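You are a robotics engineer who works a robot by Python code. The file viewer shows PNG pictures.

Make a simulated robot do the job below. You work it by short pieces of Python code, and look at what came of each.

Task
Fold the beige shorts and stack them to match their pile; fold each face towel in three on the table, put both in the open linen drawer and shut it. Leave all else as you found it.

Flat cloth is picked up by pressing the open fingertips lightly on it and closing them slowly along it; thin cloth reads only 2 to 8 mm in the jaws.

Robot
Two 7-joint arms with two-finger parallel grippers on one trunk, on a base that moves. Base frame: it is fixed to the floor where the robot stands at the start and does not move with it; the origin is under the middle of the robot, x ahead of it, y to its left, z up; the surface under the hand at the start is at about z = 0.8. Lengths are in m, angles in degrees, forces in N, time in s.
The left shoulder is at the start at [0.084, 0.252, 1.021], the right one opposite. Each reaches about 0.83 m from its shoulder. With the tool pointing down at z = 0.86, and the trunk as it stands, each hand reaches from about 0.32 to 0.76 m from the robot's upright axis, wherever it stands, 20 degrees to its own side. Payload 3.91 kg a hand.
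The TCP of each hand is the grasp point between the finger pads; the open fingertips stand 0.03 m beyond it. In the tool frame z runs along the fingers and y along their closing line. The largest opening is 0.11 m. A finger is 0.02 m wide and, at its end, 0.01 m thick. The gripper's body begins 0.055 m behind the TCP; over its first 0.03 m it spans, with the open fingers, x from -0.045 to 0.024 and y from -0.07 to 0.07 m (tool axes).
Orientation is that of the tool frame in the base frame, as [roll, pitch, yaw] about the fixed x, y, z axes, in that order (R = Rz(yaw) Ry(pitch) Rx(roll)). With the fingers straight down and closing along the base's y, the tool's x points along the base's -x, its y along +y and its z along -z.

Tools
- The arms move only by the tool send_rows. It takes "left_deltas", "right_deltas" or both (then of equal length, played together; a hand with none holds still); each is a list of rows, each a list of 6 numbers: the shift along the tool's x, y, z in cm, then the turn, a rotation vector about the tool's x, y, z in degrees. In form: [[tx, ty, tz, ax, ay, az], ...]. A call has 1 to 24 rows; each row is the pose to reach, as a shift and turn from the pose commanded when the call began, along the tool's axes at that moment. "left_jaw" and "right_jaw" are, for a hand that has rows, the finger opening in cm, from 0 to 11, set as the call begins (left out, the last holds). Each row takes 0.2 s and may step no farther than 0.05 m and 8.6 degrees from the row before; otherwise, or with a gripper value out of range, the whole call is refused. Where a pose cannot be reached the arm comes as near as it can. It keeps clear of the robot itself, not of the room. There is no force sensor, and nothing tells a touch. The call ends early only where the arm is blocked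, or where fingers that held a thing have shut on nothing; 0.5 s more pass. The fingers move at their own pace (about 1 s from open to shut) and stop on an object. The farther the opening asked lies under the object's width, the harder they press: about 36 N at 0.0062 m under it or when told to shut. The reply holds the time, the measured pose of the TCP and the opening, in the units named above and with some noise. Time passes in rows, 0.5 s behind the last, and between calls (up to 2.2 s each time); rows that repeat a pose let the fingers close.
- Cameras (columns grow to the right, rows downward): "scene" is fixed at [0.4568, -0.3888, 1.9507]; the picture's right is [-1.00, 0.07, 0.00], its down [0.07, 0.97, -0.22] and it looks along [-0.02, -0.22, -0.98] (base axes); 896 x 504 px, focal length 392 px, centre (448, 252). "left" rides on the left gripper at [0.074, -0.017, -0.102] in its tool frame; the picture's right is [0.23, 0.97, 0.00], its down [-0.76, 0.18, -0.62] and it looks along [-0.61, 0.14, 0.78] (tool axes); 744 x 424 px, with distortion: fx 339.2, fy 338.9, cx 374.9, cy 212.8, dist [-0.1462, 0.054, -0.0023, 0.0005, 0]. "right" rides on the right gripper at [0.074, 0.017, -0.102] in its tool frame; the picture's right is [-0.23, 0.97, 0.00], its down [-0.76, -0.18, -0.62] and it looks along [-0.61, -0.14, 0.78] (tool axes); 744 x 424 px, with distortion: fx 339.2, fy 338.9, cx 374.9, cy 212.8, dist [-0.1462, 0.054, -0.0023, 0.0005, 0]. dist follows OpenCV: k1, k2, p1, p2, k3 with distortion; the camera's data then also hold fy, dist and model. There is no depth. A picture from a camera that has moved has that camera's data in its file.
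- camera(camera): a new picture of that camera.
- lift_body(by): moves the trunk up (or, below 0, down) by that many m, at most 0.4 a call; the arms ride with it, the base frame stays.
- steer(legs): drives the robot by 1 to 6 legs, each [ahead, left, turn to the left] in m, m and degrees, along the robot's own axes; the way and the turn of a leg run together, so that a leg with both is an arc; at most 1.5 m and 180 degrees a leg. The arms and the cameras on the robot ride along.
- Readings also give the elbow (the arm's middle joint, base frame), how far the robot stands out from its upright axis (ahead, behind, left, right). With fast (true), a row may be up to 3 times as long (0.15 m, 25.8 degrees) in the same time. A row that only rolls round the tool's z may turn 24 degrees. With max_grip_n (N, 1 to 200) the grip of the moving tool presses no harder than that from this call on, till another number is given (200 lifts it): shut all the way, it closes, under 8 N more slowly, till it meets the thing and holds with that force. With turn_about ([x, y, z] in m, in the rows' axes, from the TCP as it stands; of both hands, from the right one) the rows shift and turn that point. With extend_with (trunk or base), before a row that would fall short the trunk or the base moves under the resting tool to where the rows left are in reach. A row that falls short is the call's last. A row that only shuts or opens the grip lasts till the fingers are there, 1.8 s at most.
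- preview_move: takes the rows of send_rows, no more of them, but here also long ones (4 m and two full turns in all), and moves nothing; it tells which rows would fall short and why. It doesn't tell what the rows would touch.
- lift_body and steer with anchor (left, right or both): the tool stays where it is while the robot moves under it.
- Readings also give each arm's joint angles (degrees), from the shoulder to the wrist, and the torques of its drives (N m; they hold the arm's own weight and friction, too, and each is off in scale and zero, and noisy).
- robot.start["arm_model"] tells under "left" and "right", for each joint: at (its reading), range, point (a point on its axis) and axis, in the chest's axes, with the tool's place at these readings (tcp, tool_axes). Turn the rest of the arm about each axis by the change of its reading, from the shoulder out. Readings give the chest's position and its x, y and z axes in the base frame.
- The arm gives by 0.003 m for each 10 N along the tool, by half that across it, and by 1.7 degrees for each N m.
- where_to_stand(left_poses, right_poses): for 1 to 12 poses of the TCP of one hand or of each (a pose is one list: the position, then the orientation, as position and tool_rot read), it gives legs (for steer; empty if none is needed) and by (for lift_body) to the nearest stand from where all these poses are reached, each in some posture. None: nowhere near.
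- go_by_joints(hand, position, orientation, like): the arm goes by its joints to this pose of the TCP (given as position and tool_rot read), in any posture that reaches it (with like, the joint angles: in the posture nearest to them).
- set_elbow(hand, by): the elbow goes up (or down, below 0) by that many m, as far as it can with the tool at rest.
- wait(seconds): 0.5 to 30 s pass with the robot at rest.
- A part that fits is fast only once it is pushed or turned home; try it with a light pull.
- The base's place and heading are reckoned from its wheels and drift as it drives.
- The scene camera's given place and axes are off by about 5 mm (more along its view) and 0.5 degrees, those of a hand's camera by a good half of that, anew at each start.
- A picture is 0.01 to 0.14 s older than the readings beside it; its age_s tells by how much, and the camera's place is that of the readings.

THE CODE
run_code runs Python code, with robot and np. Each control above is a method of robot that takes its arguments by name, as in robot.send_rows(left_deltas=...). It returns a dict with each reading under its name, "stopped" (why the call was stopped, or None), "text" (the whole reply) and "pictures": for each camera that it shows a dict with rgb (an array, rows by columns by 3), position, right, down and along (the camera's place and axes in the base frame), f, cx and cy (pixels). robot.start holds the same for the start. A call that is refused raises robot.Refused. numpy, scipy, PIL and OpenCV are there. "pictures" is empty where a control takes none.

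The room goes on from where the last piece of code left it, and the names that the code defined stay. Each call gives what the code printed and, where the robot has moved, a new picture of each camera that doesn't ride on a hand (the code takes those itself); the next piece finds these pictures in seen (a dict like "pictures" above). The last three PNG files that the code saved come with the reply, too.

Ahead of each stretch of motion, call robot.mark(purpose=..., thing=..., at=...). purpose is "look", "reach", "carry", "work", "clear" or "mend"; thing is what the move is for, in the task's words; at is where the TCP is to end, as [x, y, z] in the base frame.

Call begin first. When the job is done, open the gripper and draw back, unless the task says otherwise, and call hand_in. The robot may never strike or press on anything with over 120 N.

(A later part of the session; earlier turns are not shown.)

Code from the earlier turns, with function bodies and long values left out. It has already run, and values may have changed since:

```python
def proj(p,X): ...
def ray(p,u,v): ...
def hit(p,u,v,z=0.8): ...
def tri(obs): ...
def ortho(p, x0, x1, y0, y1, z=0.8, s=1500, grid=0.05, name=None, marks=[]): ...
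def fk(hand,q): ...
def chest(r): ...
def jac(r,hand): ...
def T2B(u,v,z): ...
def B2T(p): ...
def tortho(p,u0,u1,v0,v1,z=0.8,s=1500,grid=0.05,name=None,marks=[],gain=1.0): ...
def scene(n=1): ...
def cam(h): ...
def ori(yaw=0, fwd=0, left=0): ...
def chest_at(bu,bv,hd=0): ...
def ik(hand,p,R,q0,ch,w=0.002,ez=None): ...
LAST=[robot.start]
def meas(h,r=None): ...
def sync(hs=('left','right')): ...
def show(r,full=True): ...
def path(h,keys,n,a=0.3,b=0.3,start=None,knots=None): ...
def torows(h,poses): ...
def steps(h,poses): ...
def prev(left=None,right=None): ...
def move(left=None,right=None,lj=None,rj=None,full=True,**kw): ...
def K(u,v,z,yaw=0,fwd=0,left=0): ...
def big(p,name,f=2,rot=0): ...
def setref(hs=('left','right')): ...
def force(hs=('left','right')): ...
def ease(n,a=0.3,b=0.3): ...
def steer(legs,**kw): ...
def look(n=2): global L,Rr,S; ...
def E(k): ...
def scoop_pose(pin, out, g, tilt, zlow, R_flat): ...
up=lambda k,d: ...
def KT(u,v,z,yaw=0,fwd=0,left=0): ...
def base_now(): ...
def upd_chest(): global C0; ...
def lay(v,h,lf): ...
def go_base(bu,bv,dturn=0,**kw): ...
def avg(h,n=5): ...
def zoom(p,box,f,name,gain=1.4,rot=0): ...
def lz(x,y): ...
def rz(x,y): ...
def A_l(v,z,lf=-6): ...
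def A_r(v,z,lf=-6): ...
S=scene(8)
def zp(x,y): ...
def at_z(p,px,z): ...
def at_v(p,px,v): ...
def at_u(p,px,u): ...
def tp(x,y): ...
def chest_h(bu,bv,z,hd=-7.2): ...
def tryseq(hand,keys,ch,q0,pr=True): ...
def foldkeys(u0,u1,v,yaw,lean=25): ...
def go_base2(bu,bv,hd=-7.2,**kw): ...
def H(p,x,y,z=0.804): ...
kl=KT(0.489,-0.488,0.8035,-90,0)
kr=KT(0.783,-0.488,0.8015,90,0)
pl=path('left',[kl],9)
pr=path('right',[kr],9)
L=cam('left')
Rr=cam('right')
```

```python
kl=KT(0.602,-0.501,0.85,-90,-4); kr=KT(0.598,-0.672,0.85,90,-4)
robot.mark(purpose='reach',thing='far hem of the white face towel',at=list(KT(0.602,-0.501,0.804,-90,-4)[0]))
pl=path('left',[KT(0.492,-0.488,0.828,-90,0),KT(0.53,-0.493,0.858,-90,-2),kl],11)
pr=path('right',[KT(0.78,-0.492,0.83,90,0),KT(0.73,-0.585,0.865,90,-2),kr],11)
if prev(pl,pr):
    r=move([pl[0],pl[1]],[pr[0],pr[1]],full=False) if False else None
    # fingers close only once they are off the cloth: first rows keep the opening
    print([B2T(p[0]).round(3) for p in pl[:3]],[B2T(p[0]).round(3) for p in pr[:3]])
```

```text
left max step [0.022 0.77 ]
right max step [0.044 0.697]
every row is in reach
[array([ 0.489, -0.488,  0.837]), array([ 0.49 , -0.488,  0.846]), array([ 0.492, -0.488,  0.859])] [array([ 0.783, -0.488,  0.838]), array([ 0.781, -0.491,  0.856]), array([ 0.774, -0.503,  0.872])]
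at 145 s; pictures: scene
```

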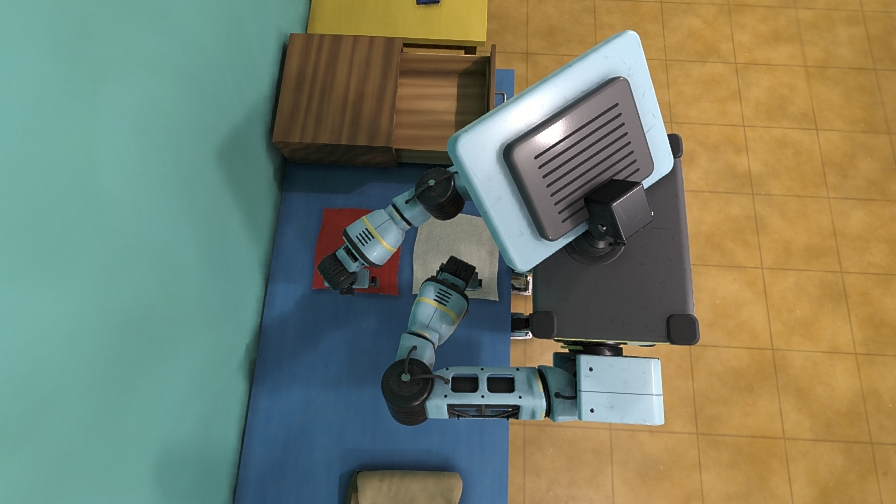

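```python
r=move(pl,pr)
r=go_base(0.075,-0.583,0,anchor='both')
look(4)
tortho(S,0.3,1.0,-0.85,-0.35,z=0.804,s=1600,grid=0.05,name='os.png')
```

```text
t 148.1 stopped None base [0.1289, -0.534, -7.0] chest [0.1543, -0.5369, 1.2059]
  left T [ 0.6046 -0.501   0.8797] err [ 0.5 -0.  -0.2] ang 0.2 gap 0.1095
     q [111.6, 11.0, -114.9, 97.6, 93.1, -65.5, -5.4] tau [16.63, -1.08, 7.86, -0.15, 0.17, -0.29, -0.04] el [ 0.57 -0.22  1.2 ]
  right T [ 0.6007 -0.6722  0.8798] err [ 0.6 -0.3 -0.1] ang 0.1 gap 0.1098
     q [83.7, 39.7, -81.7, 112.3, 72.1, -90.9, -18.7] tau [14.94, 1.93, 7.43, 3.19, 0.21, -0.17, 0.13] el [ 0.49 -0.95  1.08]
leg [-0.12  -0.069  0.   ]
t 151.8 stopped None base [-0.0003, -0.5881, -7.1] chest [0.0253, -0.5909, 1.2058]
  left T [ 0.6038 -0.5012  0.8801] err [0. 0. 0.] ang 0.0 gap 0.1095
     q [109.6, 14.6, -113.7, 75.2, 100.0, -69.3, -32.1] tau [18.55, -0.88, 7.31, -0.76, -0.01, -0.29, 0.03] el [ 0.45 -0.27  1.19]
  right T [ 0.5991 -0.6726  0.8798] err [0. 0. 0.] ang 0.0 gap 0.1098
     q [88.6, 19.4, -79.9, 78.1, 73.4, -90.5, -32.8] tau [18.87, 0.45, 7.37, 2.29, 0.12, -0.11, 0.12] el [ 0.42 -0.92  1.09]
at 152 s; pictures: scene, l.png, r.png, os.png
```

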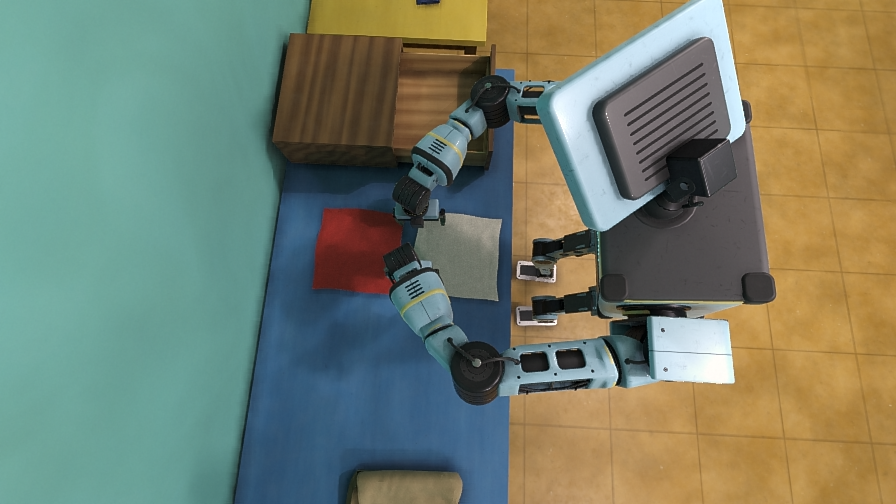

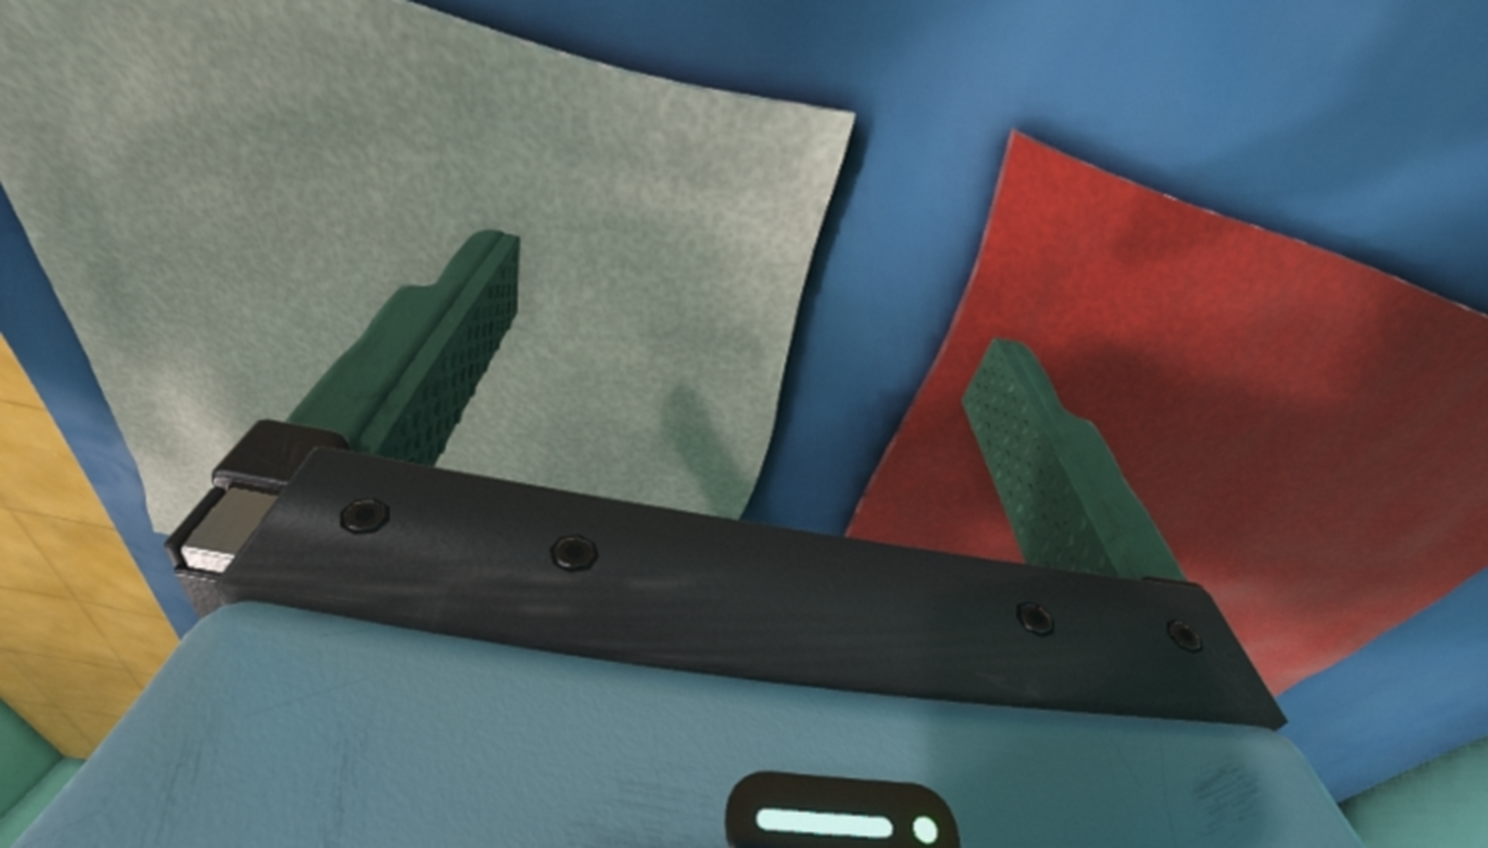

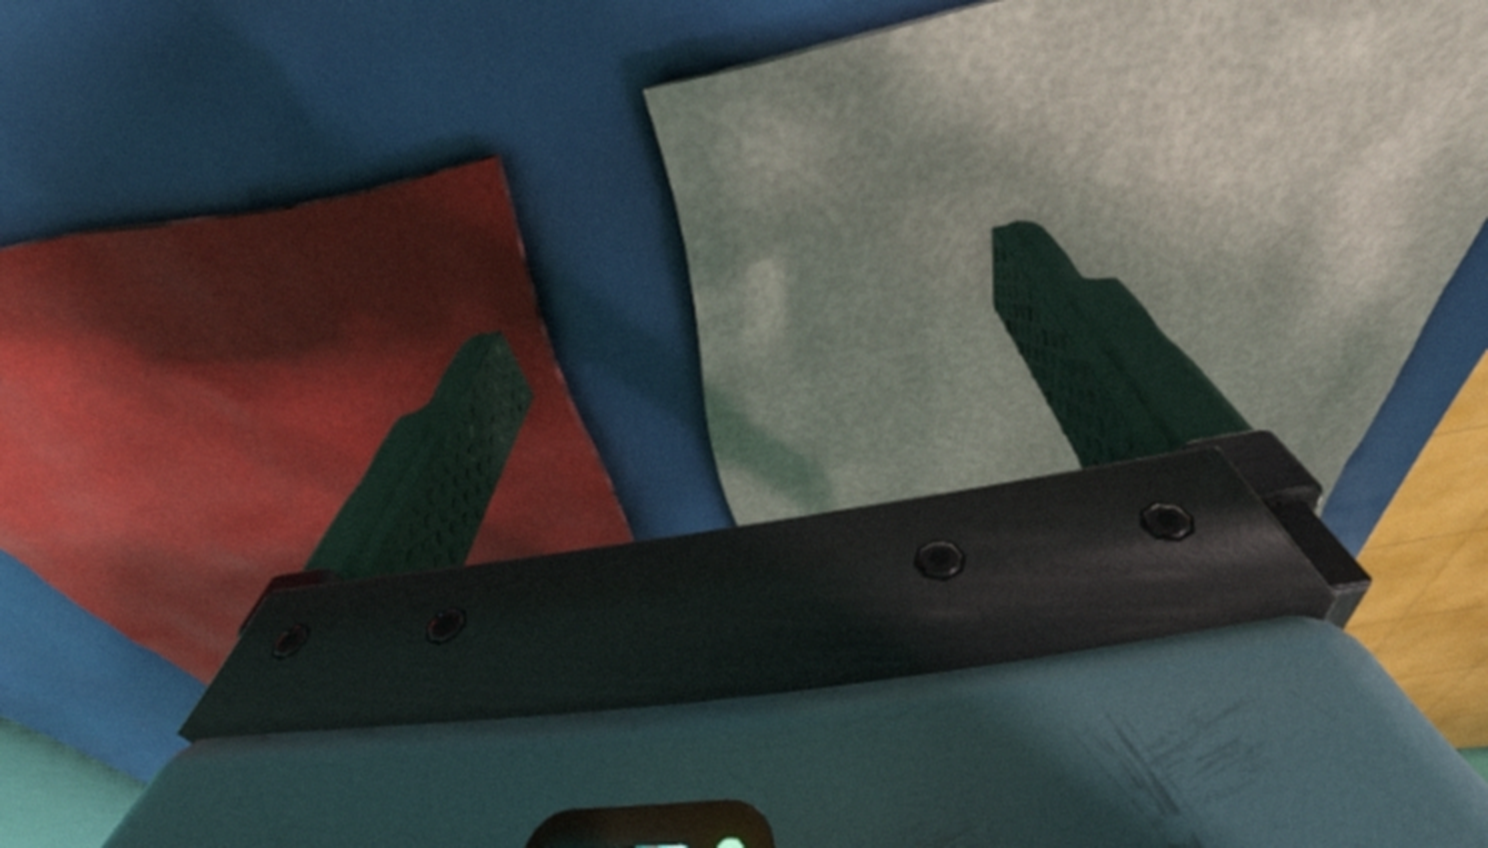

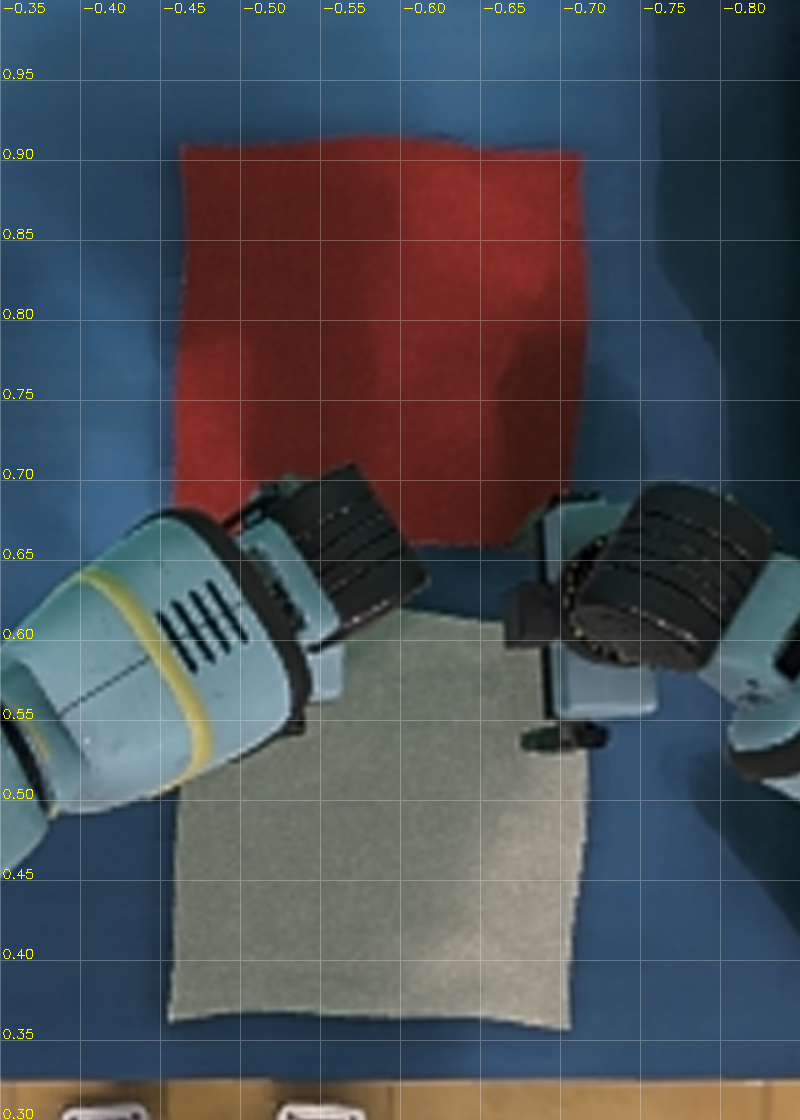

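```python
for h,p in (('left',L),('right',Rr)):
    P,R=meas(h); g=LAST[0][h+'_finger_gap']
    print(h,[ (sx,sy,(np.array(proj(p,P+R@np.array([sx*0.01,sy*g/2,0.03])))*2).round(0)) for sy in (-1,1) for sx in (1,-1)])
print('L edge',[H(L,x,y,0.8055) for x,y in [(854,113),(818,232),(797,315),(778,410),(745,515)]],'red',H(L,1014,130,0.8055),H(L,960,305,0.8055))
print('R edge',[H(Rr,x,y,0.8033) for x,y in [(644,91),(672,190),(692,285),(705,400),(735,523)]],'red',H(Rr,498,157,0.8033),H(Rr,540,315,0.8033))
print('near-right by L',H(L,155,529,0.8055))
```

```text
left [(1, -1, array([501., 227.])), (-1, -1, array([500., 310.])), (1, 1, array([992., 330.])), (-1, 1, array([957., 399.]))]
right [(1, -1, array([504., 335.])), (-1, -1, array([539., 403.])), (1, 1, array([993., 231.])), (-1, 1, array([995., 313.]))]
L edge [array([ 0.6162, -0.4621,  0.8055]), array([ 0.6164, -0.4944,  0.8055]), array([ 0.6176, -0.5205,  0.8055]), array([ 0.621 , -0.5555,  0.8055]), array([ 0.6215, -0.6053,  0.8055])] red [ 0.656  -0.4551  0.8055] [ 0.6621 -0.5046  0.8055]
R edge [array([ 0.6098, -0.717 ,  0.8033]), array([ 0.6103, -0.691 ,  0.8033]), array([ 0.6127, -0.6627,  0.8033]), array([ 0.6198, -0.6221,  0.8033]), array([ 0.6242, -0.5637,  0.8033])] red [ 0.6512 -0.7115  0.8033] [ 0.6588 -0.6653  0.8033]
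near-right by L [ 0.3618 -0.7013  0.8055]
at 152 s; pictures: none, as the robot has not moved
```

```python
ZT={'left':0.8022,'right':0.800}
RF={'left':ori(-90),'right':ori(90)}
pinL=(0.579,-0.501); pinR=(0.576,-0.672)
kl=scoop_pose(pinL,(1,0),0.038,3.8,ZT['left']+0.004,RF['left']); kr=scoop_pose(pinR,(1,0),0.038,3.8,ZT['right']+0.004,RF['right'])
pl=path('left',[kl],7,a=0.6); pr=path('right',[kr],7,a=0.6)
if prev(pl,pr): r=move(pl,pr,lj=3.8,rj=3.8); setref()
L=cam('left');Rr=cam('right');big(L,'l.png');big(Rr,'r.png')
```

```text
left max step [0.011 0.086]
right max step [0.011 0.077]
every row is in reach
t 153.7 stopped None base [-0.0003, -0.5881, -7.1] chest [0.0253, -0.5908, 1.2058]
  left T [ 0.6003 -0.5011  0.8376] err [ 0.4 -0.2 -0.2] ang 0.3 gap 0.0388
     q [105.0, 13.4, -114.6, 72.5, 96.8, -66.2, -32.1] tau [18.14, -1.08, 7.08, -0.67, 0.08, -0.19, -0.01] el [ 0.45 -0.28  1.16]
  right T [ 0.597  -0.6723  0.8354] err [-0.  -0.3 -0.2] ang 0.3 gap 0.0537
     q [84.9, 18.1, -81.3, 74.5, 70.5, -86.6, -34.5] tau [18.01, 0.52, 7.2, 2.72, 0.13, -0.01, 0.06] el [ 0.42 -0.91  1.07]
at 154 s; pictures: scene, l.png, r.png
```

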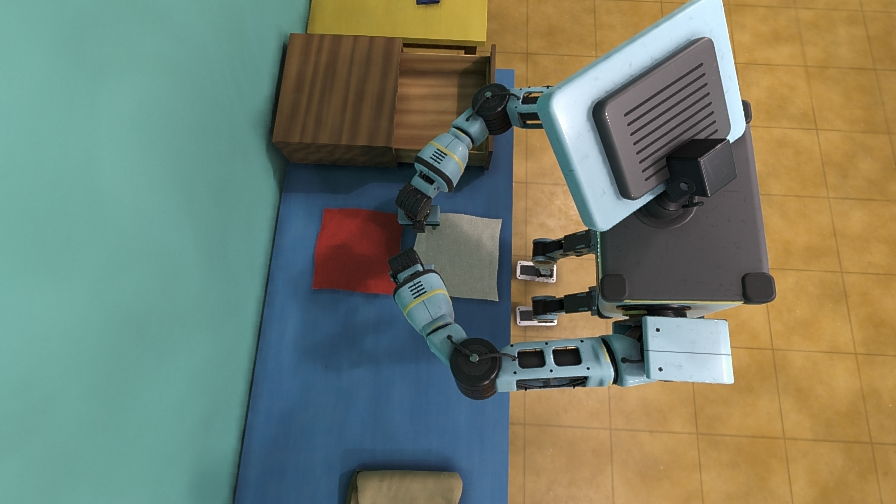

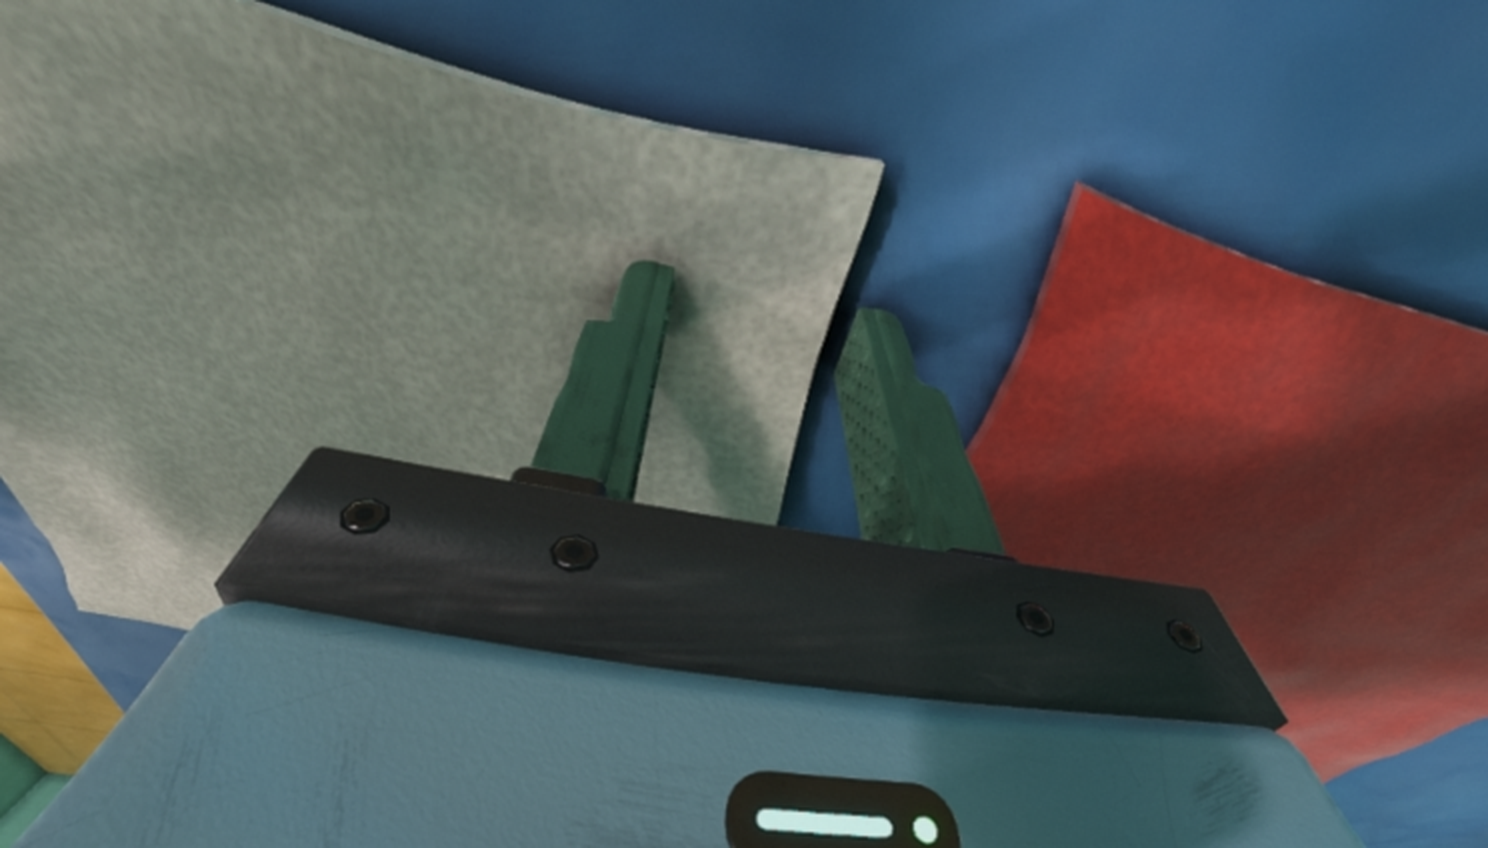

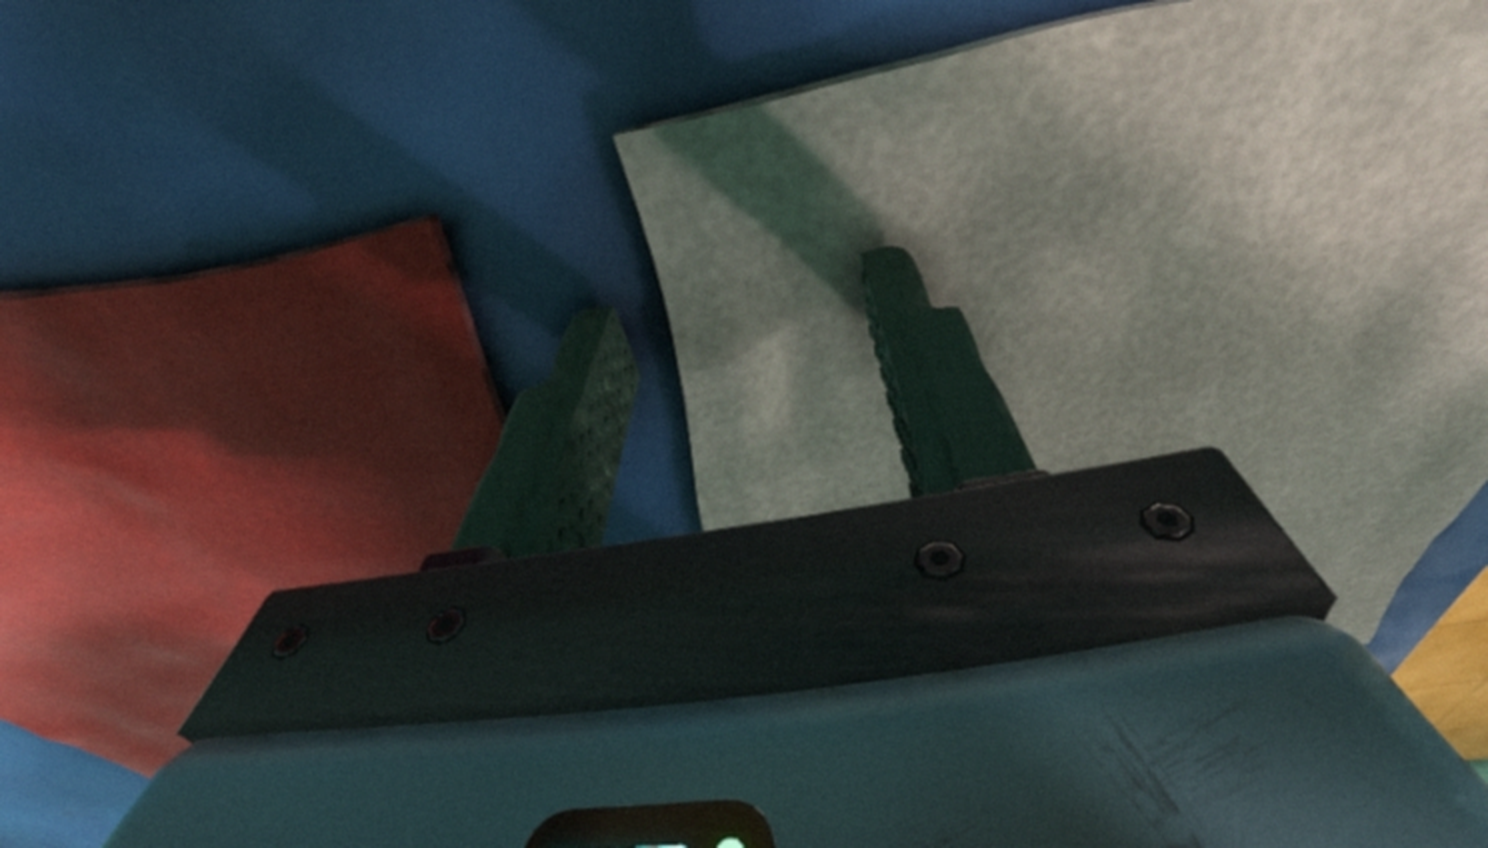

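```python
r=robot.camera(camera='right'); print({k:v for k,v in r.items() if 'gap' in k or k=='t'}); Rr=r['pictures']['right']; big(Rr,'r.png')
```

```text
{}
at 154 s; pictures: r.png
```

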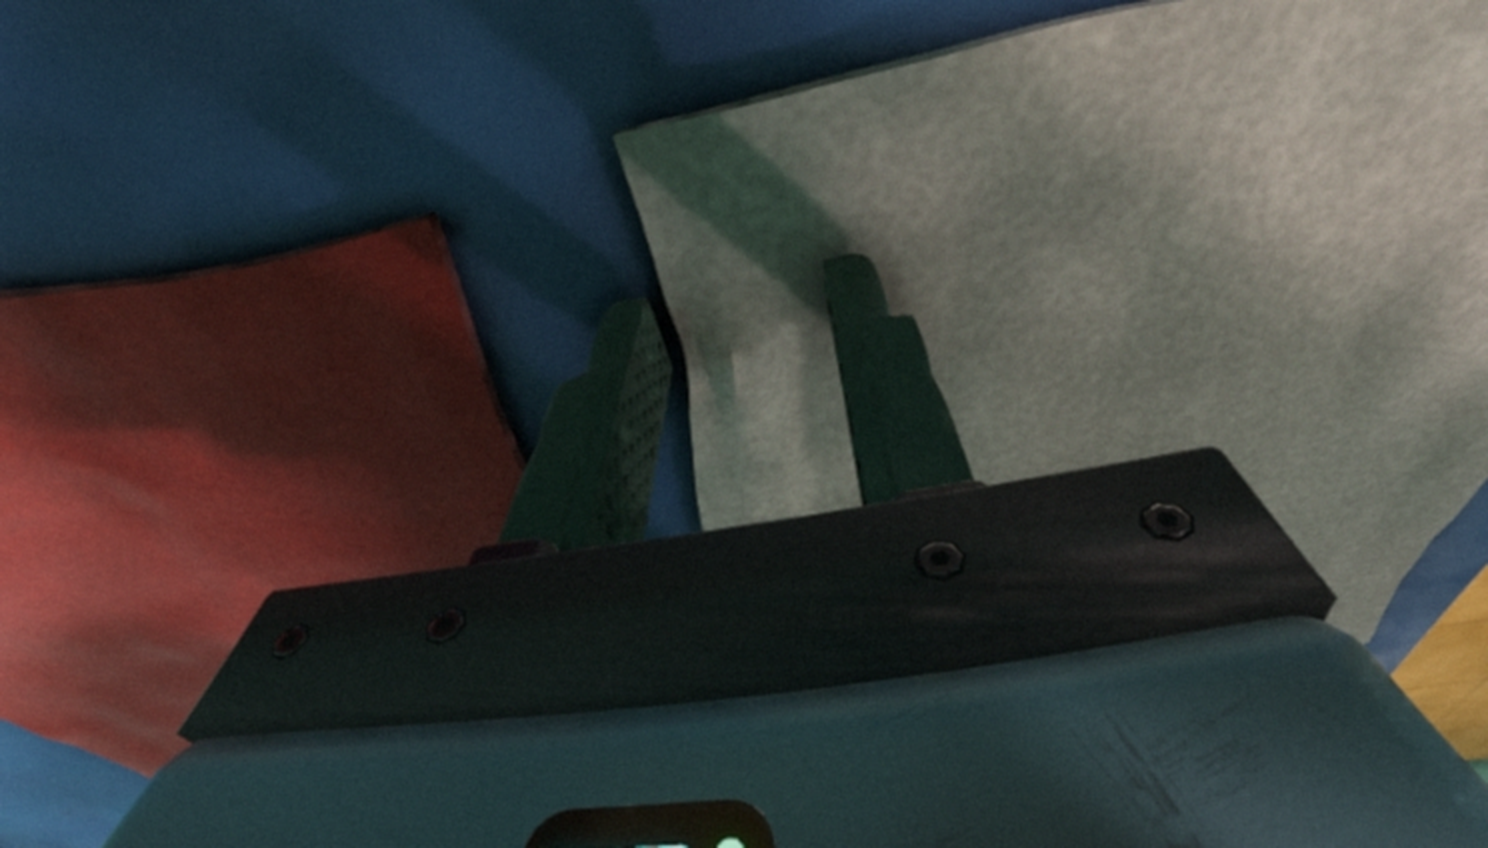

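```python
pinR=(0.577,-0.672)
kl=scoop_pose(pinL,(1,0),0.038,4.0,ZT['left']-0.001,RF['left']); kr=scoop_pose(pinR,(1,0),0.038,4.0,ZT['right']-0.001,RF['right'])
r=move(path('left',[kl],2),path('right',[kr],2)); f=force()
L=cam('left');Rr=cam('right');big(L,'l.png');big(Rr,'r.png')
```

```text
t 154.8 stopped None base [-0.0003, -0.5881, -7.1] chest [0.0249, -0.5908, 1.2059]
  left T [ 0.6003 -0.5007  0.8339] err [0.3 0.3 1. ] ang 0.3 gap 0.0377
     q [104.5, 13.3, -114.6, 72.0, 96.7, -66.1, -32.4] tau [16.76, -1.96, 6.4, -0.44, 0.17, -0.19, 0.0] el [ 0.44 -0.28  1.16]
  right T [ 0.598  -0.6724  0.8314] err [-0.1 -0.3  0.7] ang 0.1 gap 0.0377
     q [84.6, 17.8, -81.4, 73.7, 70.3, -86.1, -35.0] tau [17.05, -0.28, 6.38, 2.23, 0.17, -0.02, 0.08] el [ 0.42 -0.91  1.06]
force on tool {'left': array([0.7, 0.7, 2.5]), 'right': array([ 0.3, -0.6,  2.1])}
at 155 s; pictures: scene, l.png, r.png
```

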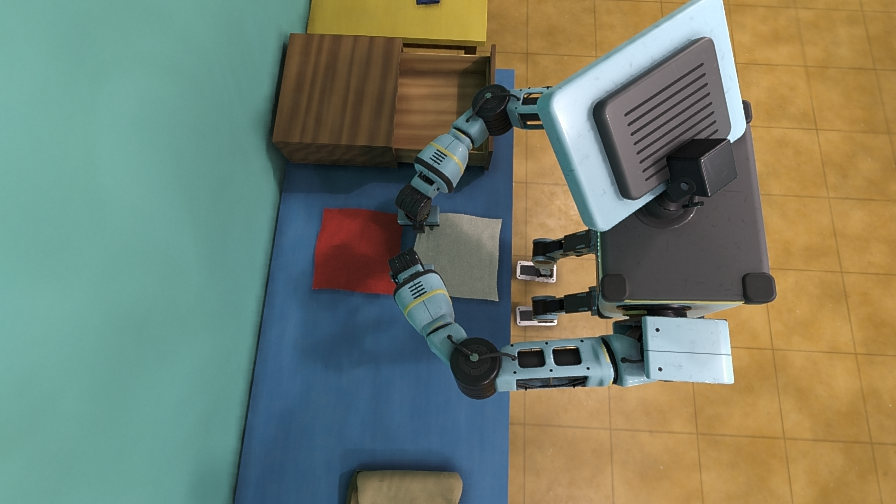

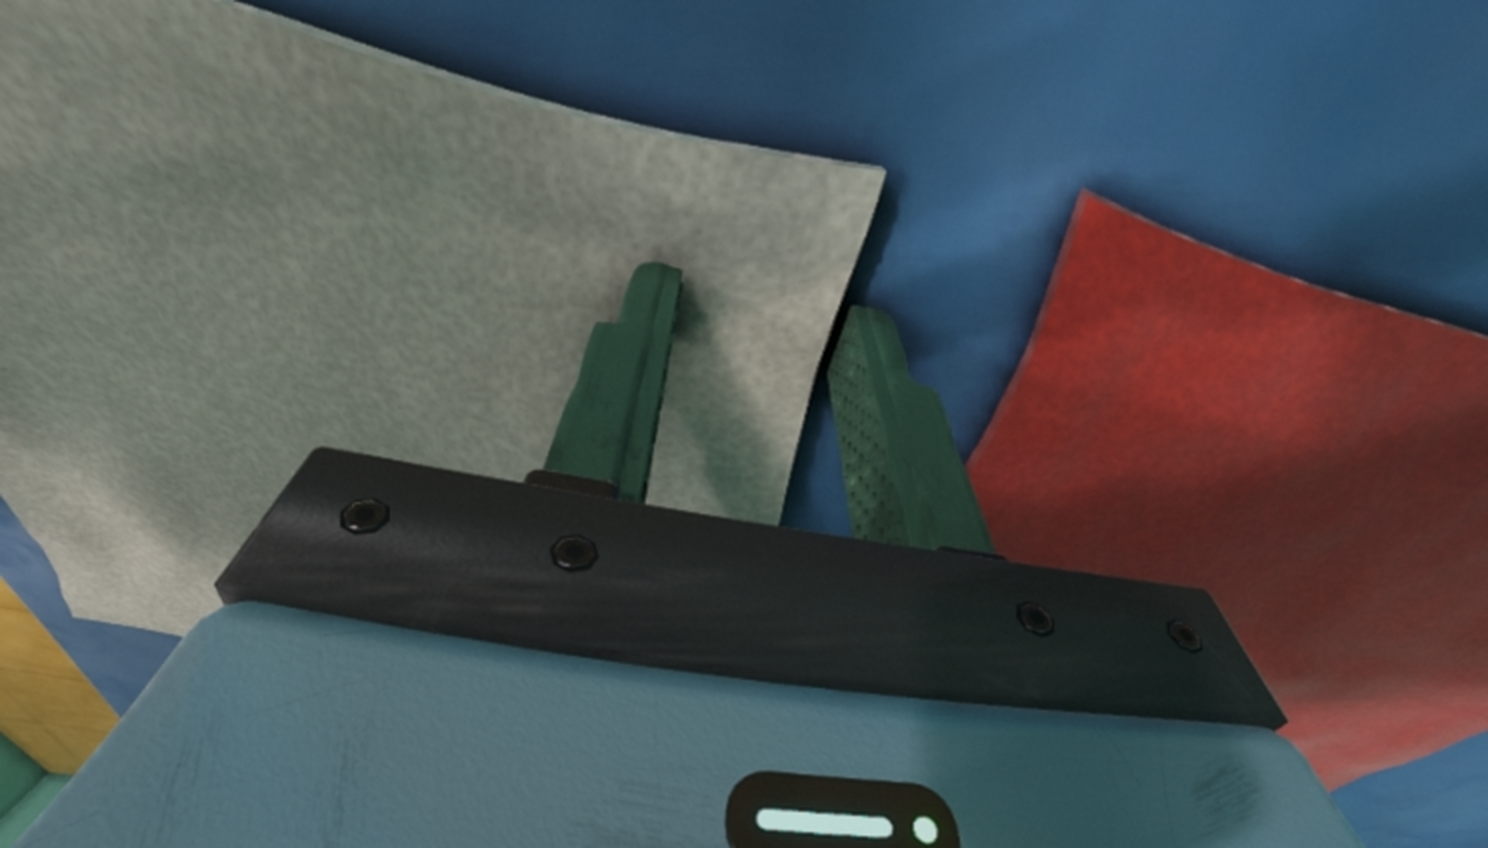

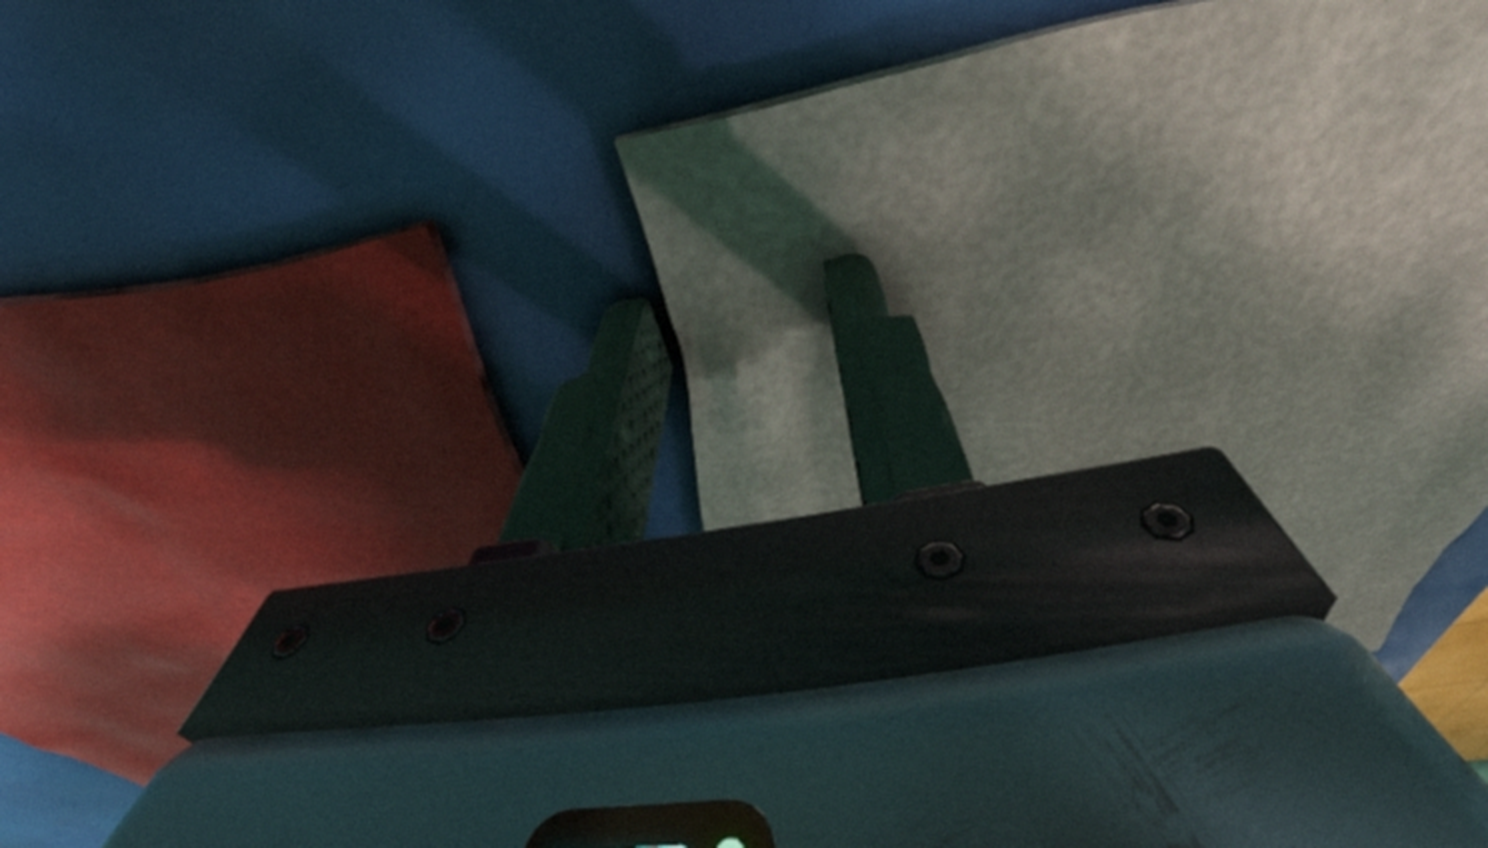

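```python
robot.mark(purpose='work',thing='far third of the white face towel',at=list(KT(0.487,-0.501,0.824,-90,35)[0]))
kl=scoop_pose(pinL,(1,0),0.022,5.5,ZT['left']-0.0017,RF['left']); kr=scoop_pose(pinR,(1,0),0.022,5.5,ZT['right']-0.0017,RF['right'])
r=move(path('left',[kl],2,a=0.01),path('right',[kr],2,a=0.01),lj=2.2,rj=2.2); f=force()
L=cam('left');Rr=cam('right');big(L,'l.png');big(Rr,'r.png')
```

```text
t 156.2 stopped None base [-0.0003, -0.5881, -7.1] chest [0.0249, -0.5908, 1.2057]
  left T [ 0.5931 -0.5009  0.8341] err [0.2 0.1 2.1] ang 0.2 gap 0.0218
     q [104.2, 13.7, -114.0, 72.6, 97.6, -67.1, -32.7] tau [16.27, -1.46, 5.71, -0.33, 0.05, -0.27, 0.02] el [ 0.44 -0.28  1.15]
  right T [ 0.5911 -0.6715  0.831 ] err [0.4 0.5 1.2] ang 0.2 gap 0.0218
     q [84.4, 17.8, -81.2, 73.9, 71.4, -87.2, -34.9] tau [17.0, 0.68, 6.08, 2.67, 0.16, -0.22, 0.13] el [ 0.42 -0.91  1.06]
force on tool {'left': array([ 0.7, -0. ,  3.7]), 'right': array([1.1, 0.6, 1.7])}
at 156 s; pictures: scene, l.png, r.png
```

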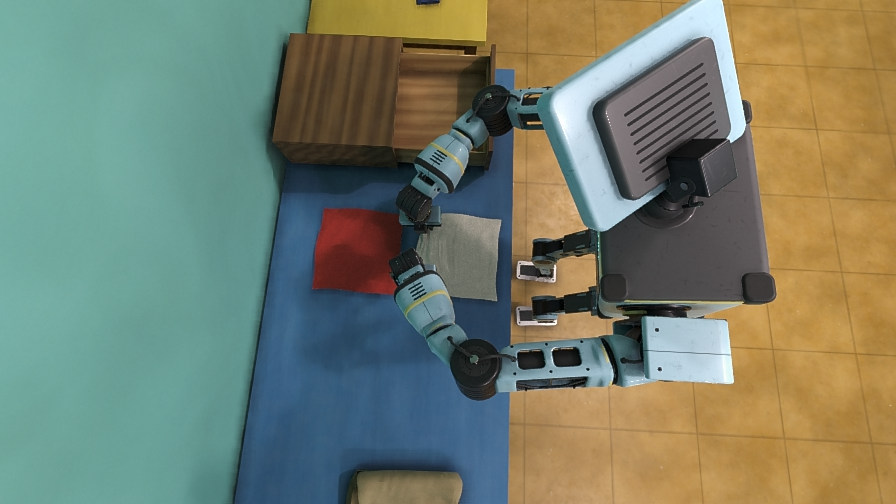

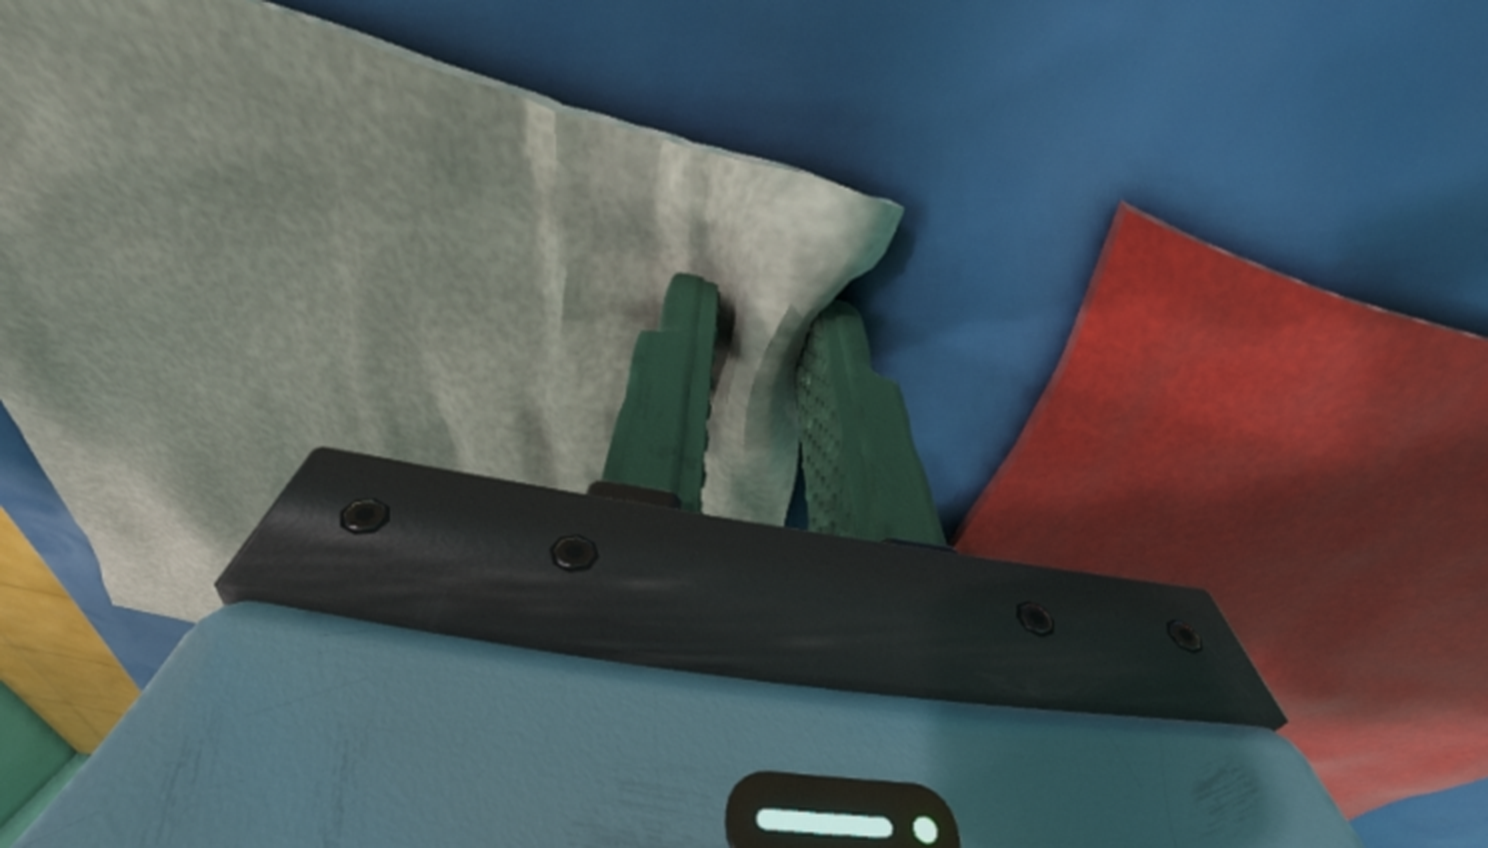

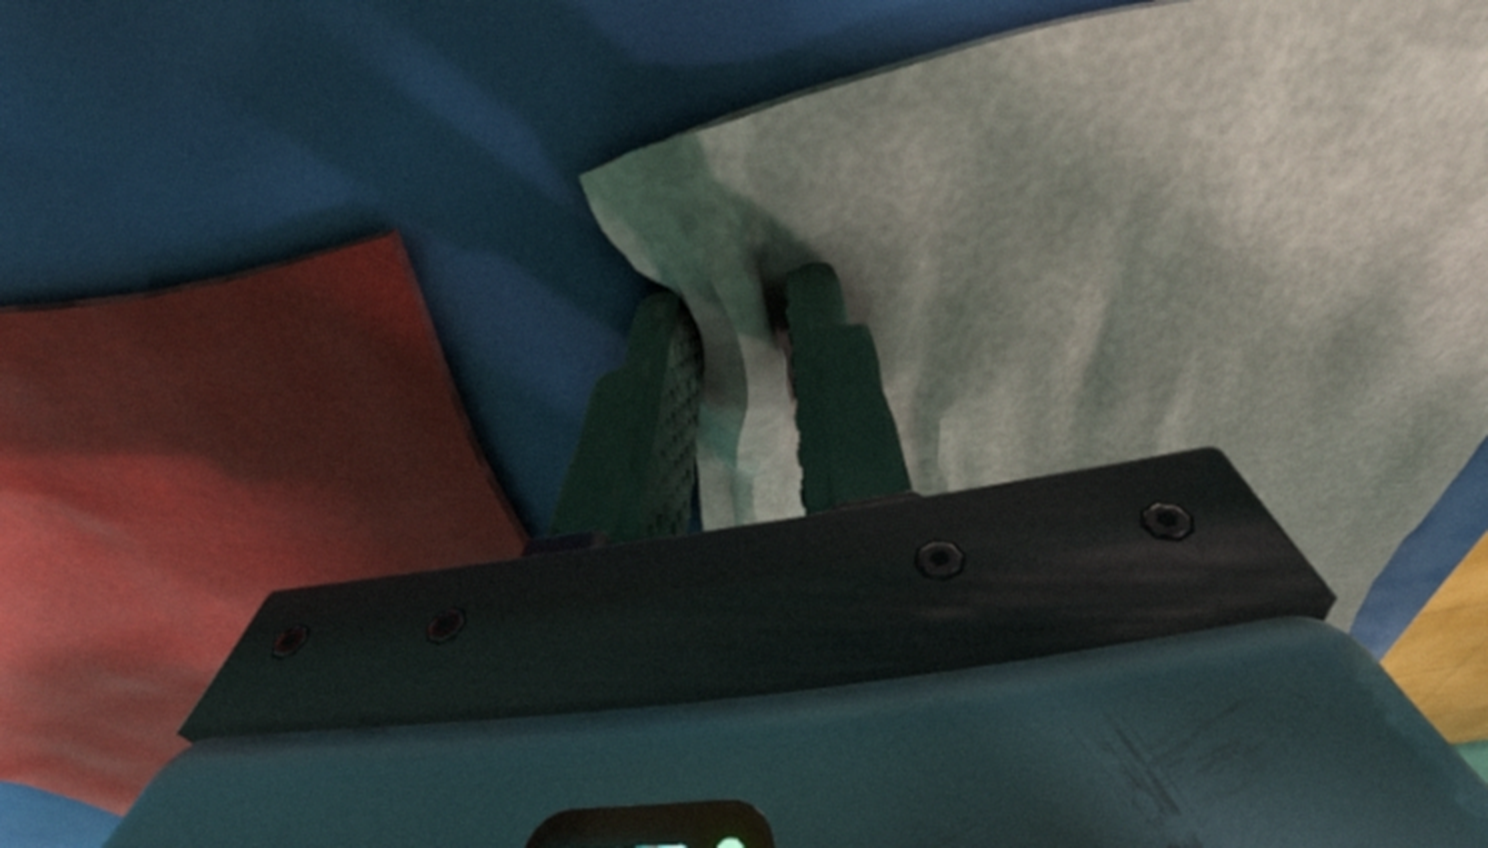

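```python
kl=scoop_pose(pinL,(1,0),0.016,5.5,ZT['left']-0.0005,RF['left']); kr=scoop_pose(pinR,(1,0),0.016,5.5,ZT['right']-0.0005,RF['right'])
r=move([kl,kl],[kr,kr],lj=0,rj=0,max_grip_n=12); f=force()
look(3)
tortho(S,0.3,0.7,-0.80,-0.40,z=0.804,s=2000,grid=0.05,name='os.png')
```

```text
t 157.1 stopped None base [-0.0004, -0.5881, -7.1] chest [0.0248, -0.5907, 1.2053]
  left T [ 0.5892 -0.5013  0.8343] err [-0.7 -0.2  1.4] ang 0.2 gap 0.0109
     q [105.2, 13.7, -115.4, 73.7, 98.7, -66.1, -32.4] tau [16.53, -0.31, 5.73, -0.17, -0.13, -0.19, 0.0] el [ 0.45 -0.28  1.16]
  right T [ 0.5868 -0.6716  0.8319] err [-1.   0.6  1.2] ang 0.2 gap 0.0109
     q [84.2, 18.3, -81.1, 75.2, 71.4, -87.5, -34.0] tau [17.31, -0.47, 6.21, 2.35, 0.17, 0.0, 0.08] el [ 0.41 -0.91  1.06]
force on tool {'left': array([-0.2, -0.8,  3.8]), 'right': array([ 0.3, -0.8,  1.9])}
at 157 s; pictures: scene, l.png, r.png, os.png
```

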